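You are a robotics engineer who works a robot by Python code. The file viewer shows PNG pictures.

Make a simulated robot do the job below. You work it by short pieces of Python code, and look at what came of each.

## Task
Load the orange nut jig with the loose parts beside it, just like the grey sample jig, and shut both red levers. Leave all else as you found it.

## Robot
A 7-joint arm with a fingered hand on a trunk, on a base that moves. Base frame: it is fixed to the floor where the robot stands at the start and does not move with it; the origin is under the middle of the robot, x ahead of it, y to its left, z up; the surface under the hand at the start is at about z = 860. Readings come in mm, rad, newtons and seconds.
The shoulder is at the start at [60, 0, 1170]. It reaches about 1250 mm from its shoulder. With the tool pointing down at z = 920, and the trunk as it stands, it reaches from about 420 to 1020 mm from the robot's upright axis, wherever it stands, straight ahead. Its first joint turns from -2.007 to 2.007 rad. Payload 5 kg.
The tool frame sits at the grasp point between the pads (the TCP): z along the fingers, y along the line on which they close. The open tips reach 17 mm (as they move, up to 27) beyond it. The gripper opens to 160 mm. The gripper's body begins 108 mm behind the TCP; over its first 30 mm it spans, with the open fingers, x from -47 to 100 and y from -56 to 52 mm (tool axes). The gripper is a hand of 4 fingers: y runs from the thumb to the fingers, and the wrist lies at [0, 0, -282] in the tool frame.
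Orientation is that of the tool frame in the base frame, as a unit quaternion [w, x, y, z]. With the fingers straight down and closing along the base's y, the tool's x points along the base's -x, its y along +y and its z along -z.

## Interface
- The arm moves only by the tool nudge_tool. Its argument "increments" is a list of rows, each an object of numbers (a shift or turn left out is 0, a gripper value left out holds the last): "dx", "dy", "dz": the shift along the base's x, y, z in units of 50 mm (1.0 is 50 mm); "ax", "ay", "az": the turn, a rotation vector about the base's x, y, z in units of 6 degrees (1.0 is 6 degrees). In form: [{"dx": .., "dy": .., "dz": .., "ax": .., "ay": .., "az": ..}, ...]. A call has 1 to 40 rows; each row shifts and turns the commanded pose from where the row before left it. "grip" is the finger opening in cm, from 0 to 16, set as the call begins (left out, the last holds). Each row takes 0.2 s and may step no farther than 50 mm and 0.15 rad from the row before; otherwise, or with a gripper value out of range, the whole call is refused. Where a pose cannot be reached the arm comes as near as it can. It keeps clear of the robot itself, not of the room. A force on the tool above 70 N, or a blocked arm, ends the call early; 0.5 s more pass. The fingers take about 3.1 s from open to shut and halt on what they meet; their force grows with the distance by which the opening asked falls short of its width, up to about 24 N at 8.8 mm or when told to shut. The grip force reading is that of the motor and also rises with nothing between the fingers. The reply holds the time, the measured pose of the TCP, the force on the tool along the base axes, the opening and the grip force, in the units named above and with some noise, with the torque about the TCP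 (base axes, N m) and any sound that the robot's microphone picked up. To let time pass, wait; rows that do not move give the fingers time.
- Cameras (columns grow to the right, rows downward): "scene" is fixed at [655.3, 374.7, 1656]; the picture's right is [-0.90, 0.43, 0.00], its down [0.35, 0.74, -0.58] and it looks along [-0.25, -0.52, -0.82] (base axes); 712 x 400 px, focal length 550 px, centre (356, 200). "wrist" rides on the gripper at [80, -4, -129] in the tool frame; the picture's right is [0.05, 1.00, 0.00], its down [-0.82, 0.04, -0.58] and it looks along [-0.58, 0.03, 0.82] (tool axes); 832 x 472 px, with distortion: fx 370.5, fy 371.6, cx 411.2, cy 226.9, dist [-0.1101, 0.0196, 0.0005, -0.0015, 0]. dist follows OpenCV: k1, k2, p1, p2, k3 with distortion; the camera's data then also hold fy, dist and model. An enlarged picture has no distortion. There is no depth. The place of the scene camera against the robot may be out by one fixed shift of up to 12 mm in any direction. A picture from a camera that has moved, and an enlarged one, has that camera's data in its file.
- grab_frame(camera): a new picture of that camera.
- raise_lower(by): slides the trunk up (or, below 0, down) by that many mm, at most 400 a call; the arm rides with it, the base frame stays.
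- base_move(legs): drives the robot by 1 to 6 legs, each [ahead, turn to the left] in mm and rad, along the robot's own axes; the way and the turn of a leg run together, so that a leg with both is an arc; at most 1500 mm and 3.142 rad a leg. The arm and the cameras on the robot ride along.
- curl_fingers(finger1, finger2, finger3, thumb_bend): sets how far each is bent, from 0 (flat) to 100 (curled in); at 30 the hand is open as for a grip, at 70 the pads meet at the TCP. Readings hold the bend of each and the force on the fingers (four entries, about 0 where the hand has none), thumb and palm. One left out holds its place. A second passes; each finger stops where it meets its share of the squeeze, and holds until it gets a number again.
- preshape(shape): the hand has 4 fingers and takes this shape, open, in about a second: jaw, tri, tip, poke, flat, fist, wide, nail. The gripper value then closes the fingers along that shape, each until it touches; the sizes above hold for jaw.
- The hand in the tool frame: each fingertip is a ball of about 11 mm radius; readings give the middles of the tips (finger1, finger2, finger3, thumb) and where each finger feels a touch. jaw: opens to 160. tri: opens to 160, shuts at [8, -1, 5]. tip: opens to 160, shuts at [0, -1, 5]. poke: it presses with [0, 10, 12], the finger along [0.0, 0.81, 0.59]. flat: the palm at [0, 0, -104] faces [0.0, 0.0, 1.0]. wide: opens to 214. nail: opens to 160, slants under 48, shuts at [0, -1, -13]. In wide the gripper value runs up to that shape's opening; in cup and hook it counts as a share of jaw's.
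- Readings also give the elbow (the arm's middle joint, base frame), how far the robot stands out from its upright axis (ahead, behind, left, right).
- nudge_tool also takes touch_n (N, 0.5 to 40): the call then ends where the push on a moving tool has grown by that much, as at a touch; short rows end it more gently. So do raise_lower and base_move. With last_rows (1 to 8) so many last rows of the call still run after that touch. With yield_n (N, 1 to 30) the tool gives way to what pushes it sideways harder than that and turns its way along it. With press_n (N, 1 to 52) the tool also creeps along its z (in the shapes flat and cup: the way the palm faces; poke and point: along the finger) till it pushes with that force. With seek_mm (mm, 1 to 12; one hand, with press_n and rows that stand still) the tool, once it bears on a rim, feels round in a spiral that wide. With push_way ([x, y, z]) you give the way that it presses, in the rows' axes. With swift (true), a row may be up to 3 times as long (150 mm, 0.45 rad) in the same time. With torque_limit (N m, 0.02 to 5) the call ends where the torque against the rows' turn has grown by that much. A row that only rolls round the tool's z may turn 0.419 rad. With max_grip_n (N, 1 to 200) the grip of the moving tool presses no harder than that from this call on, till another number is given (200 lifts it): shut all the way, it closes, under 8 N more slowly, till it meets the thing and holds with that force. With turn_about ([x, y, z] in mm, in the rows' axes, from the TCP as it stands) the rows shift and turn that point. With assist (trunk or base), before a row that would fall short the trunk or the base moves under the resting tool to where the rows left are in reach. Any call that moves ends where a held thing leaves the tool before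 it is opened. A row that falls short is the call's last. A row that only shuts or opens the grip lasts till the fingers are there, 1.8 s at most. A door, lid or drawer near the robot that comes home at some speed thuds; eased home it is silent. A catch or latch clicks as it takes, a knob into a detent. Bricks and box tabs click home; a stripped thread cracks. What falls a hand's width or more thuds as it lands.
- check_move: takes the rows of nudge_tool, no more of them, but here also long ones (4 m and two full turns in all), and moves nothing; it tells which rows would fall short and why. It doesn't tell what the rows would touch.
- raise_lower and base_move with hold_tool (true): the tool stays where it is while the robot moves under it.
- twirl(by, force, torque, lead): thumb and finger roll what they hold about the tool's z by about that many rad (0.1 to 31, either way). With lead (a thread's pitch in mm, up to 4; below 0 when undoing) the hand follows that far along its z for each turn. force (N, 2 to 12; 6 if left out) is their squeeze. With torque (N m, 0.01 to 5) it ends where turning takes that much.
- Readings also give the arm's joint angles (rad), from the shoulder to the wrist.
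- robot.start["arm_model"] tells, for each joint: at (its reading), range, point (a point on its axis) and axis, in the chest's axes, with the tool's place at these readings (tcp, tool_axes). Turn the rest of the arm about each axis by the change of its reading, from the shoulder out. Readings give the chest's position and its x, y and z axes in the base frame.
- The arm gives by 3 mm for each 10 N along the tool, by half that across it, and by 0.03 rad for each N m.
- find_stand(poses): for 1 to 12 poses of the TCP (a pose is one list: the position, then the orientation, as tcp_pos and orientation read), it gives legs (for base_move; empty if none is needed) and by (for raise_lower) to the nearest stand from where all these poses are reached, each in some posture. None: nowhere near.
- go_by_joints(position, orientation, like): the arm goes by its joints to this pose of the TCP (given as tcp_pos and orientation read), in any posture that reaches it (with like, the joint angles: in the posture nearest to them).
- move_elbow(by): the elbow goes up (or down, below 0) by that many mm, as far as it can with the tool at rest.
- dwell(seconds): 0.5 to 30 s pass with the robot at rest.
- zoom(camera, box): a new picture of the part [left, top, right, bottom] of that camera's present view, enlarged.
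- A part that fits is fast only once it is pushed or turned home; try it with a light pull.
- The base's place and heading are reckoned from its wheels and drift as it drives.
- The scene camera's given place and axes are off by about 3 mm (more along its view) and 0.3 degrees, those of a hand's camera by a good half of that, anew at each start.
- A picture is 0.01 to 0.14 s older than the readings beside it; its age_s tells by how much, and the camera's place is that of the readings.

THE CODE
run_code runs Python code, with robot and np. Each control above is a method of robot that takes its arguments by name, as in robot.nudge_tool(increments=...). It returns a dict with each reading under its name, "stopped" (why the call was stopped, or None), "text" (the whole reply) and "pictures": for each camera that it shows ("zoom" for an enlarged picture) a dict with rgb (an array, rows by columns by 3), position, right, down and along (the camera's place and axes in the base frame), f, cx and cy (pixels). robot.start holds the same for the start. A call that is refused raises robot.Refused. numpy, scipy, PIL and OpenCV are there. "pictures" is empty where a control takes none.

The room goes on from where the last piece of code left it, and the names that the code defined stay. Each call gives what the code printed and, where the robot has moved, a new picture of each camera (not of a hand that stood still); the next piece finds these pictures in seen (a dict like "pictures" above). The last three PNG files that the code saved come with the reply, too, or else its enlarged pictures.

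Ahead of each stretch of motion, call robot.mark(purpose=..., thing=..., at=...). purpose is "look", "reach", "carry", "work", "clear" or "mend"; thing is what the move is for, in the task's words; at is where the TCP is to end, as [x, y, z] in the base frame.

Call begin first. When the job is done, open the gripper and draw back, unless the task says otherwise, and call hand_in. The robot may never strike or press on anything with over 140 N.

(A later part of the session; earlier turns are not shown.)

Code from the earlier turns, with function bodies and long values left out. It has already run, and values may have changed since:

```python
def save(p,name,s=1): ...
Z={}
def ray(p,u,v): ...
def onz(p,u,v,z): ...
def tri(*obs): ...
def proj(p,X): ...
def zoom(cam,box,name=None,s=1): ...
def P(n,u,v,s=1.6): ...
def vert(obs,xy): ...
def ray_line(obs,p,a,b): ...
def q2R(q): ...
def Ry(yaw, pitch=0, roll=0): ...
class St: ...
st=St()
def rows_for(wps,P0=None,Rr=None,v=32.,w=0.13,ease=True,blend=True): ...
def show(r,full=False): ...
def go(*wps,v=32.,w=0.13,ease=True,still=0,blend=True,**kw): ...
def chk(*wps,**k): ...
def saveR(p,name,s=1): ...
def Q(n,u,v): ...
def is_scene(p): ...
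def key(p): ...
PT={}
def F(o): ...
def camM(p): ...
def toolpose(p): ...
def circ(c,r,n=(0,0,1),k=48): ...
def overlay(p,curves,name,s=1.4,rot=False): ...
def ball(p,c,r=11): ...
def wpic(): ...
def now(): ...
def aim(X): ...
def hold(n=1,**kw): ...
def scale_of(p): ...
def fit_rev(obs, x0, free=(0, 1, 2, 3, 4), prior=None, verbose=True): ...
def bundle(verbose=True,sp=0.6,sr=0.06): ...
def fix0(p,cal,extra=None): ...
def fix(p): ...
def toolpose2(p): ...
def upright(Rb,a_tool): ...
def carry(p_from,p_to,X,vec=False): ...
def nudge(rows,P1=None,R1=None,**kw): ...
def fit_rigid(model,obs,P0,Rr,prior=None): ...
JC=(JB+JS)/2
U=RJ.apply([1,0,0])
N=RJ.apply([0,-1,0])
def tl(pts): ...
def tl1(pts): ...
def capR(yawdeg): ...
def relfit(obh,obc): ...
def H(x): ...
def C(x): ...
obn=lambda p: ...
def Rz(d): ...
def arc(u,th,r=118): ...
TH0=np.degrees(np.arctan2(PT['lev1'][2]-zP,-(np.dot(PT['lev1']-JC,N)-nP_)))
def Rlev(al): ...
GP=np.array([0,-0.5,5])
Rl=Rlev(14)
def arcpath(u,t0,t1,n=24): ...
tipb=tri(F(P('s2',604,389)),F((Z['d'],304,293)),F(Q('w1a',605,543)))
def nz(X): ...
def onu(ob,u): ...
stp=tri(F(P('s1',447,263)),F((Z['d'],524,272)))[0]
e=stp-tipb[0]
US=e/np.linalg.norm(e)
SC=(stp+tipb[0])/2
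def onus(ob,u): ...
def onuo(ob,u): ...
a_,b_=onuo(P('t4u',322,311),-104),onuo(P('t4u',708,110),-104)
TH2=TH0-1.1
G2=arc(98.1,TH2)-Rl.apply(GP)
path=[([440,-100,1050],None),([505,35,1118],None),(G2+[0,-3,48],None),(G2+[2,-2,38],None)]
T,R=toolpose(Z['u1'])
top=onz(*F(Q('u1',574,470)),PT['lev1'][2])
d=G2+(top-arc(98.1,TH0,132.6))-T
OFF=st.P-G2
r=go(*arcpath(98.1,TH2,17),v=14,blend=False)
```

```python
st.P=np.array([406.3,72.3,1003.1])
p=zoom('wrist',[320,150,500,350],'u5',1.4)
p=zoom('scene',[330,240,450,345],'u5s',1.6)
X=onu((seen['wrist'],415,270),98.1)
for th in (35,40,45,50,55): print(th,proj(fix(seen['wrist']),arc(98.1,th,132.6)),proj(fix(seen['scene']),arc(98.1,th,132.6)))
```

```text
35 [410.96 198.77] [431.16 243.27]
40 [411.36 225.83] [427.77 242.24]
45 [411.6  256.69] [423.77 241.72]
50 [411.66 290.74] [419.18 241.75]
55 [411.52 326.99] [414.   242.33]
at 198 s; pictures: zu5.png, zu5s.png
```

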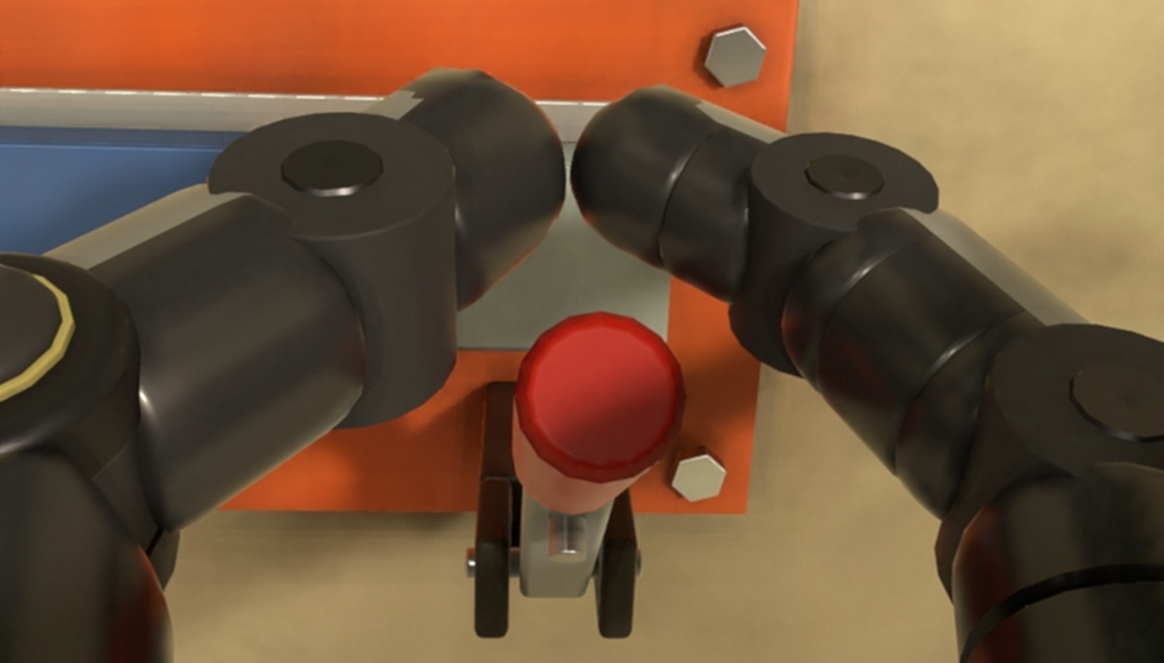

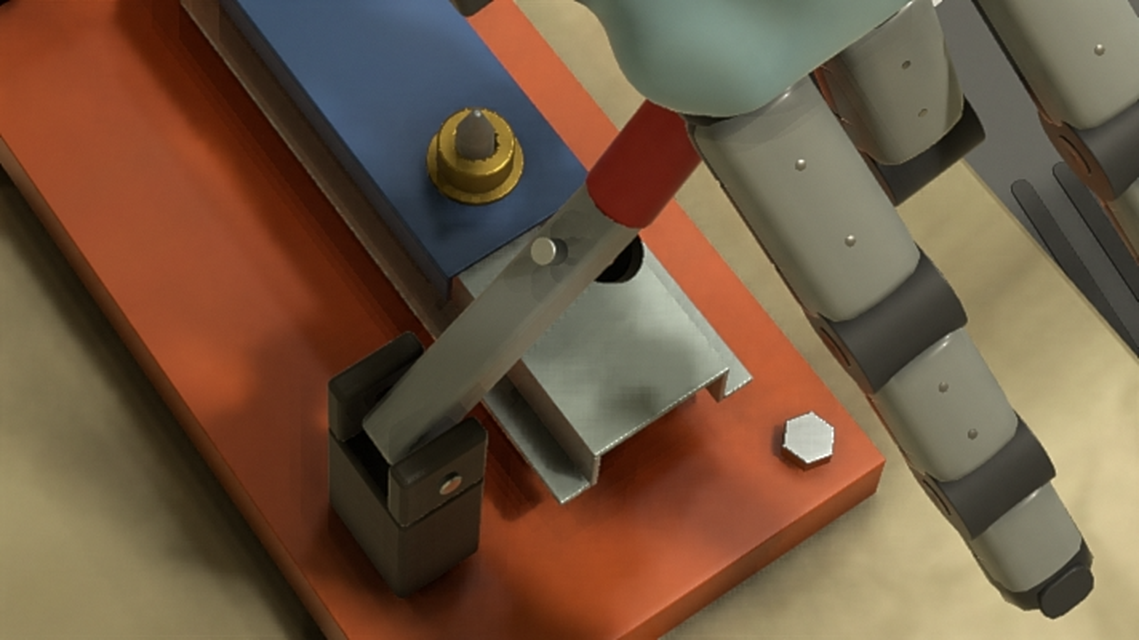

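```python
def arcpath(u,t0,t1,n=24,r=114): return [(arc(u,t,r)-Rl.apply(GP)+OFF,None) for t in np.linspace(t0,t1,n+1)[1:]]
OFF=np.array([0.3,-1.0,0.5]); uu=98.8
robot.mark(purpose='mend',thing='red lever 2',at=list(map(float,arc(uu,56,114)-Rl.apply(GP))))
r=hold(1,grip=3.6)
r=go((arc(uu,56,114)-Rl.apply(GP)+OFF,None),v=16)
r=hold(1,grip=0.4); print(r['fingertips'],r.get('touch'))
robot.mark(purpose='work',thing='red lever 2',at=list(map(float,arc(uu,11,114)-Rl.apply(GP))))
r=go(*arcpath(uu,56,22,12),v=11,blend=False); print(r['fingertips'],r.get('touch'))
if not r['stopped']:
    r=go(*arcpath(uu,22,6,8),v=3.5,ease=False,blend=False,touch_n=8); print(r['fingertips'],r.get('touch')); print(r['text'][-260:])
p=zoom('wrist',[280,60,560,400],'u6',1.4)
p=zoom('scene',[330,240,450,345],'u6s',1.6)
```

```text
t 199.2 stop None tcp [406.5, 72.3, 1003.1] cmd [ 406.3   72.3 1003.1] rerr [ 0.02 -0.21 -0.  ] F [0.2, -0.4, -0.2] T [0.01, 0.01, 0.03] w 34.8 gf 0.1 ff [0.0, 0.0, 0.1, 0.0, 0.1, 0.1]
t 200.8 stop None tcp [445.9, 80.2, 1040.2] cmd [ 445.47   79.23 1040.56] rerr [ 0.02 -0.21 -0.  ] F [0.1, -0.6, 0.2] T [0.02, 0.0, -0.01] w 34.7 gf 0.2 ff [0.0, 0.1, 0.0, 0.0, 0.0, 0.1]
t 202.5 stop None tcp [445.9, 80.1, 1040.1] cmd [ 445.47   79.23 1040.56] rerr [ 0.02 -0.21 -0.  ] F [-0.7, 0.2, 0.3] T [0.03, -0.04, 0.01] w 4.0 gf 0.1 ff [0.2, 0.1, 0.0, 0.0, 0.1, 0.0]
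[[29.6, 121.1, -12.0], [0.0, 11.7, 6.1], [-30.7, 123.0, -13.5], [0.3, -14.4, 4.2]] None
t 204.8 stop None tcp [405.0, 74.0, 987.9] cmd [404.01  72.82 988.76] rerr [ 0.02 -0.21 -0.  ] F [0.1, 0.1, -0.4] T [-0.02, -0.02, 0.0] w 3.9 gf 0.1 ff [0.0, 0.0, 0.0, 0.0, 0.0, 0.1]
[[30.4, 123.6, -12.5], [0.0, 11.7, 6.1], [-30.3, 121.5, -11.5], [0.3, -14.4, 4.2]] None
t 207.4 stop stopped in row 10: the force on the tool changed by as much as was asked; the commanded pose now lies on the row's line, as far along as the tool got tcp [399.3, 72.4, 964.3] cmd [397.33  71.78 964.59] rerr [ 0.12 -0.2  -0.13] F [0.8, 1.4, 3.0] T [-0.01, 0.01, 0.05] w 4.6 gf 0.1 ff [0.0, 2.2, 0.2, 0.0, 1.3, 0.1]
[[30.4, 123.6, -12.5], [0.2, 13.1, 6.0], [-30.3, 121.5, -11.5], [0.3, -14.4, 4.2]] [None, [0.6, 5.3, 13.0], None, [0.6, -6.6, 11.5]]
st position: [0.5, -0.6, 1170.6]
chest axes: [[1.0, 0.0, -0.0001], [0.0, 1.0, -0.0001], [0.0001, 0.0001, 1.0]]
stopped in row 10: the force on the tool changed by as much as was asked; the commanded pose now lies on the row's line, as far along as the tool got
at 207 s; pictures: scene, wrist, zu6.png, zu6s.png
```

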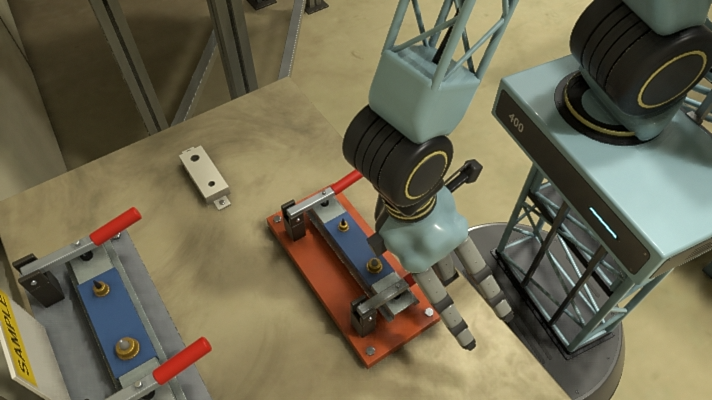

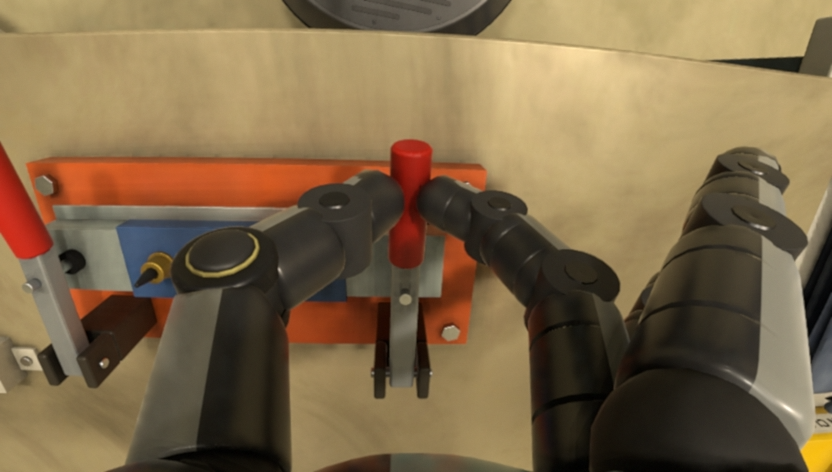

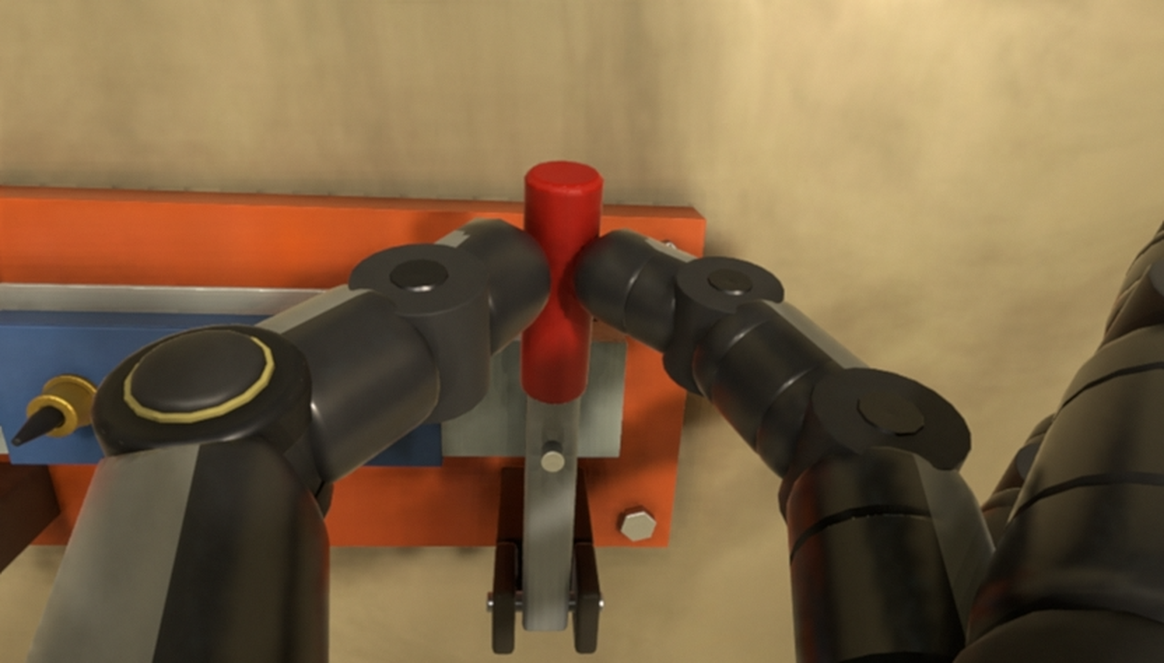

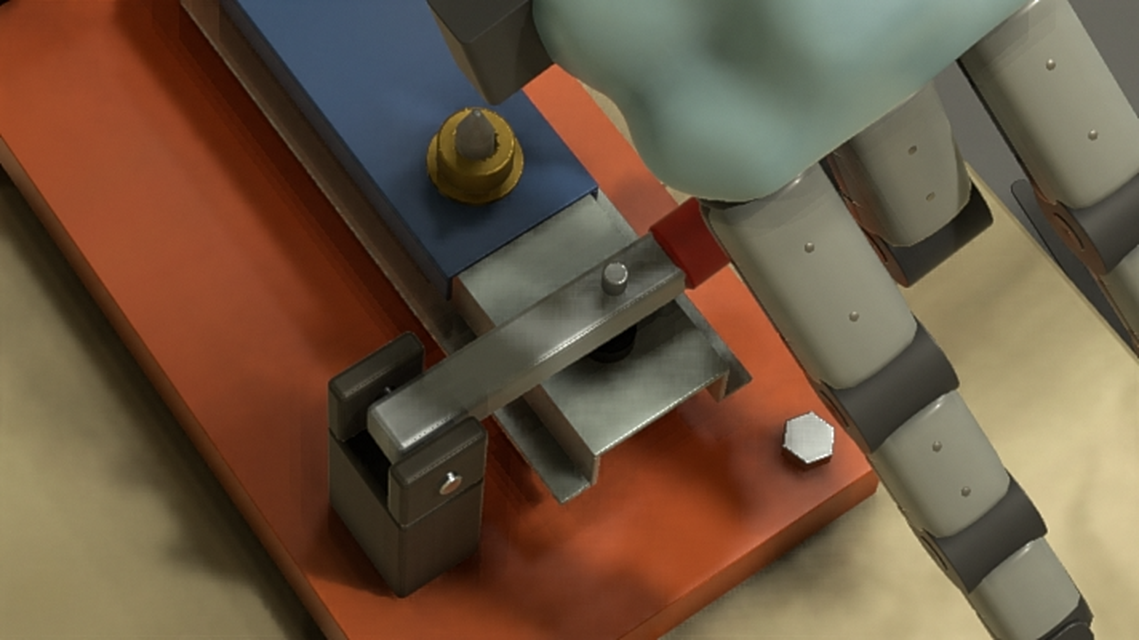

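```python
print(st.P, st.R)
try:
    print(onuo(P('u6s',451,483),115.5), onuo(P('u6s',614,272),98))
except Exception as e:
    print('err',e)
print(JC,U,N)
```

```text
[397.33  71.78 964.59] Rotation.from_matrix(array([[-0.96, -0.14, -0.24],
                            [-0.15,  0.99, -0.  ],
                            [ 0.24,  0.03, -0.97]]))
[115.5  58.4 940. ] [ 98.    0.7 951.7]
(*wps, v=32.0, w=0.13, ease=True, still=0, blend=True, **kw)
[464.7  -17.05 881.5 ] [-0.15  0.99  0.  ] [0.99 0.15 0.  ]
at 207 s; pictures: none, as the robot has not moved
```

```python
robot.mark(purpose='clear',thing='red lever 2',at=[400,90,1110])
r=go((st.P+np.array([2,0,40]),None),(np.array([400.,90,1110]),None),grip=10)
print(r['text'])
zoom('scene',[260,160,450,370],'fin1',1.6)
```

```text
t 209.3 stop None tcp [400.5, 91.1, 1108.4] cmd [ 400.   90. 1110.] rerr [ 0.02 -0.21 -0.  ] F [-0.8, -0.3, -0.2] T [0.03, -0.01, -0.01] w 97.2 gf 0.0 ff [0.1, 0.0, 0.0, 0.0, 0.0, 0.0]
t: 209.3
tcp_pos: [400.5, 91.1, 1108.4]
orientation: [-0.121, -0.074, 0.99, 0.008]
ft_force: [-0.8, -0.3, -0.2]
wrist_torque: [0.03, -0.01, -0.01]
width: 97.2
grasp_force: 0.0
shape: tip
bend: [2.0, 45.0, 3.0, 46.0]
finger forces: [0.1, 0.0, 0.0, 0.0, 0.0, 0.0]
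fingertips: [[30.4, 123.6, -12.5], [0.7, 60.3, 7.1], [-29.8, 121.5, -12.9], [0.7, -62.4, 3.8]]
joint angles: [0.12, 0.024, 0.344, 2.311, 0.051, 1.045, -1.527]
elbow: [114.3, 7.6, 1669.9]
joints allow a turn about the tool's z of: [4.538, -1.396]
trunk travel left (down, up): [-526.0, 464.0]
robot x, y, heading: [-2.0, 0.2, 0.006]
stands out: [529.0, 310.0, 350.0, 350.0]
chest position: [0.7, -0.6, 1170.6]
chest axes: [[1.0, 0.0, -0.0002], [0.0, 1.0, -0.0001], [0.0002, 0.0001, 1.0]]
at 209 s; pictures: scene, wrist, zfin1.png
```

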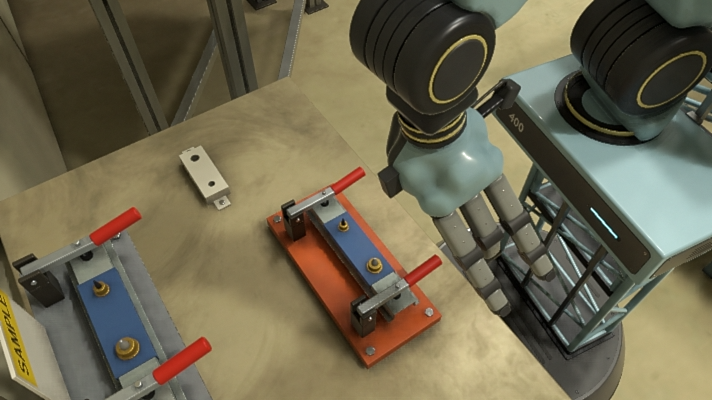

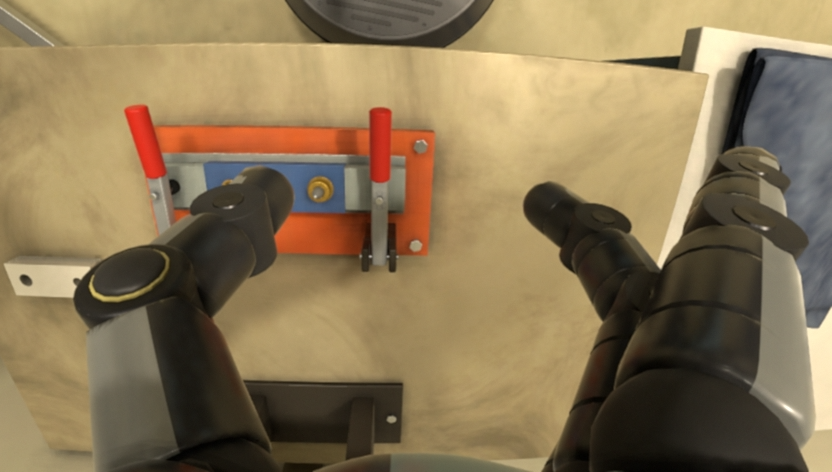

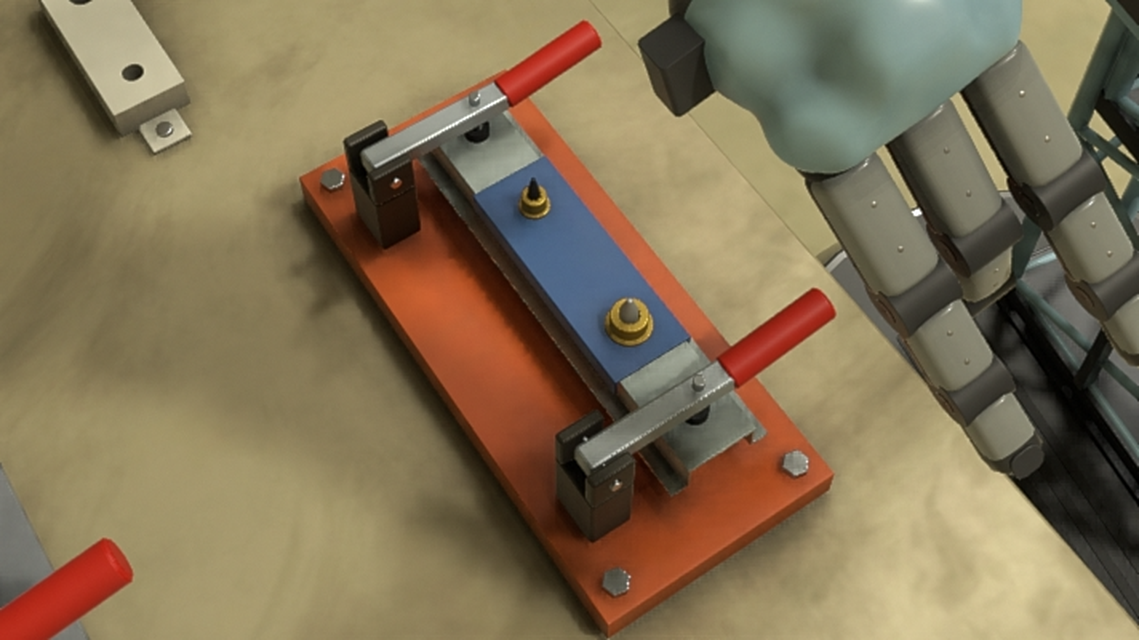

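```python
zoom('scene',[0,190,240,400],'fin2',1.6)
zoom('wrist',[100,80,460,290],'fin3',1.4)
zoom('scene',[260,160,450,370],'fin4',1.6)
```

```text
at 209 s; pictures: zfin2.png, zfin3.png, zfin4.png
```

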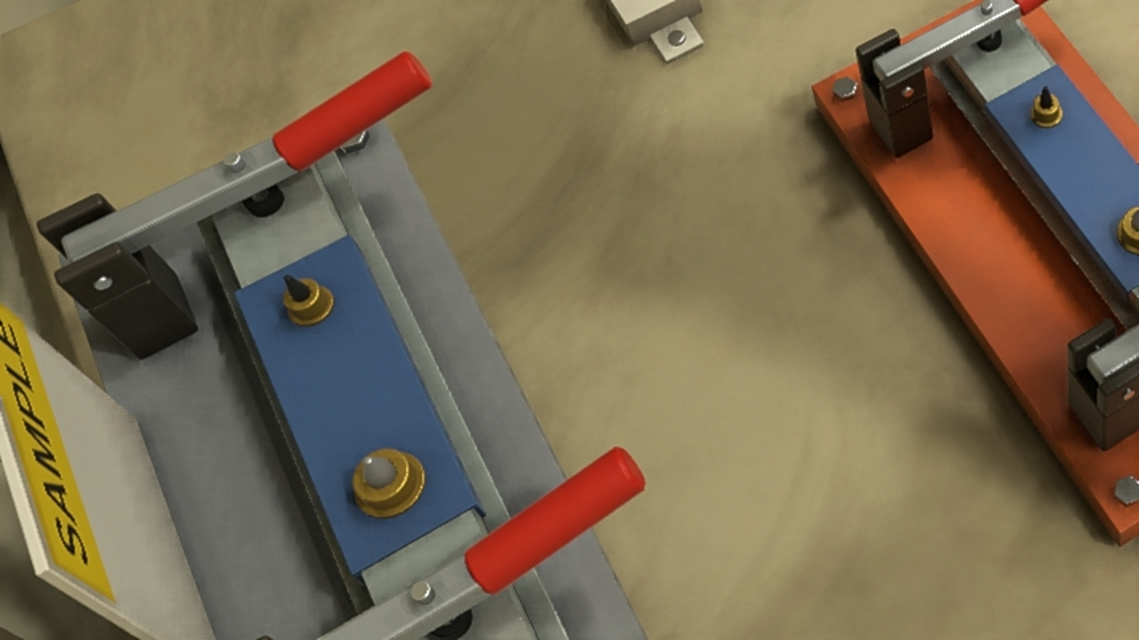

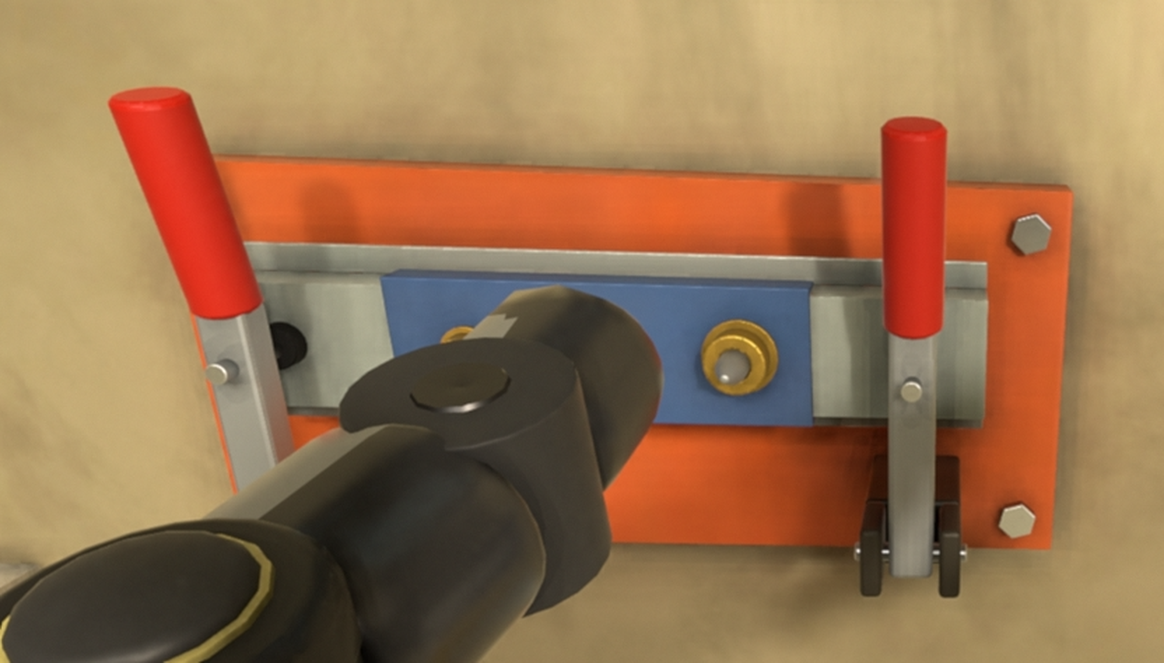

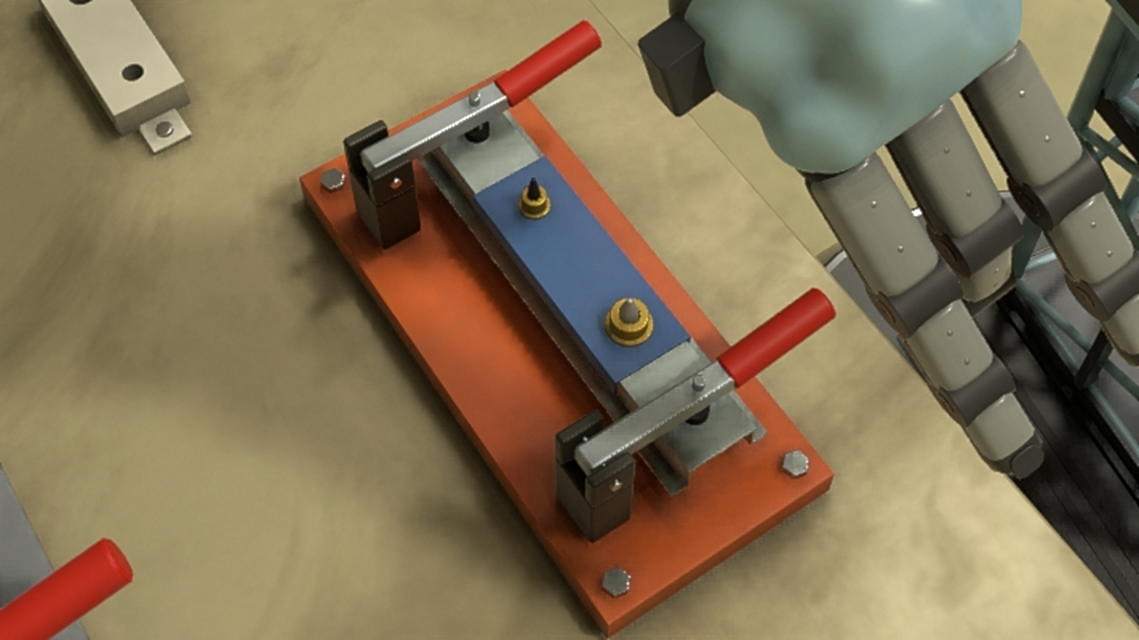

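Request:
hand_in()

```text
Handed in.
```

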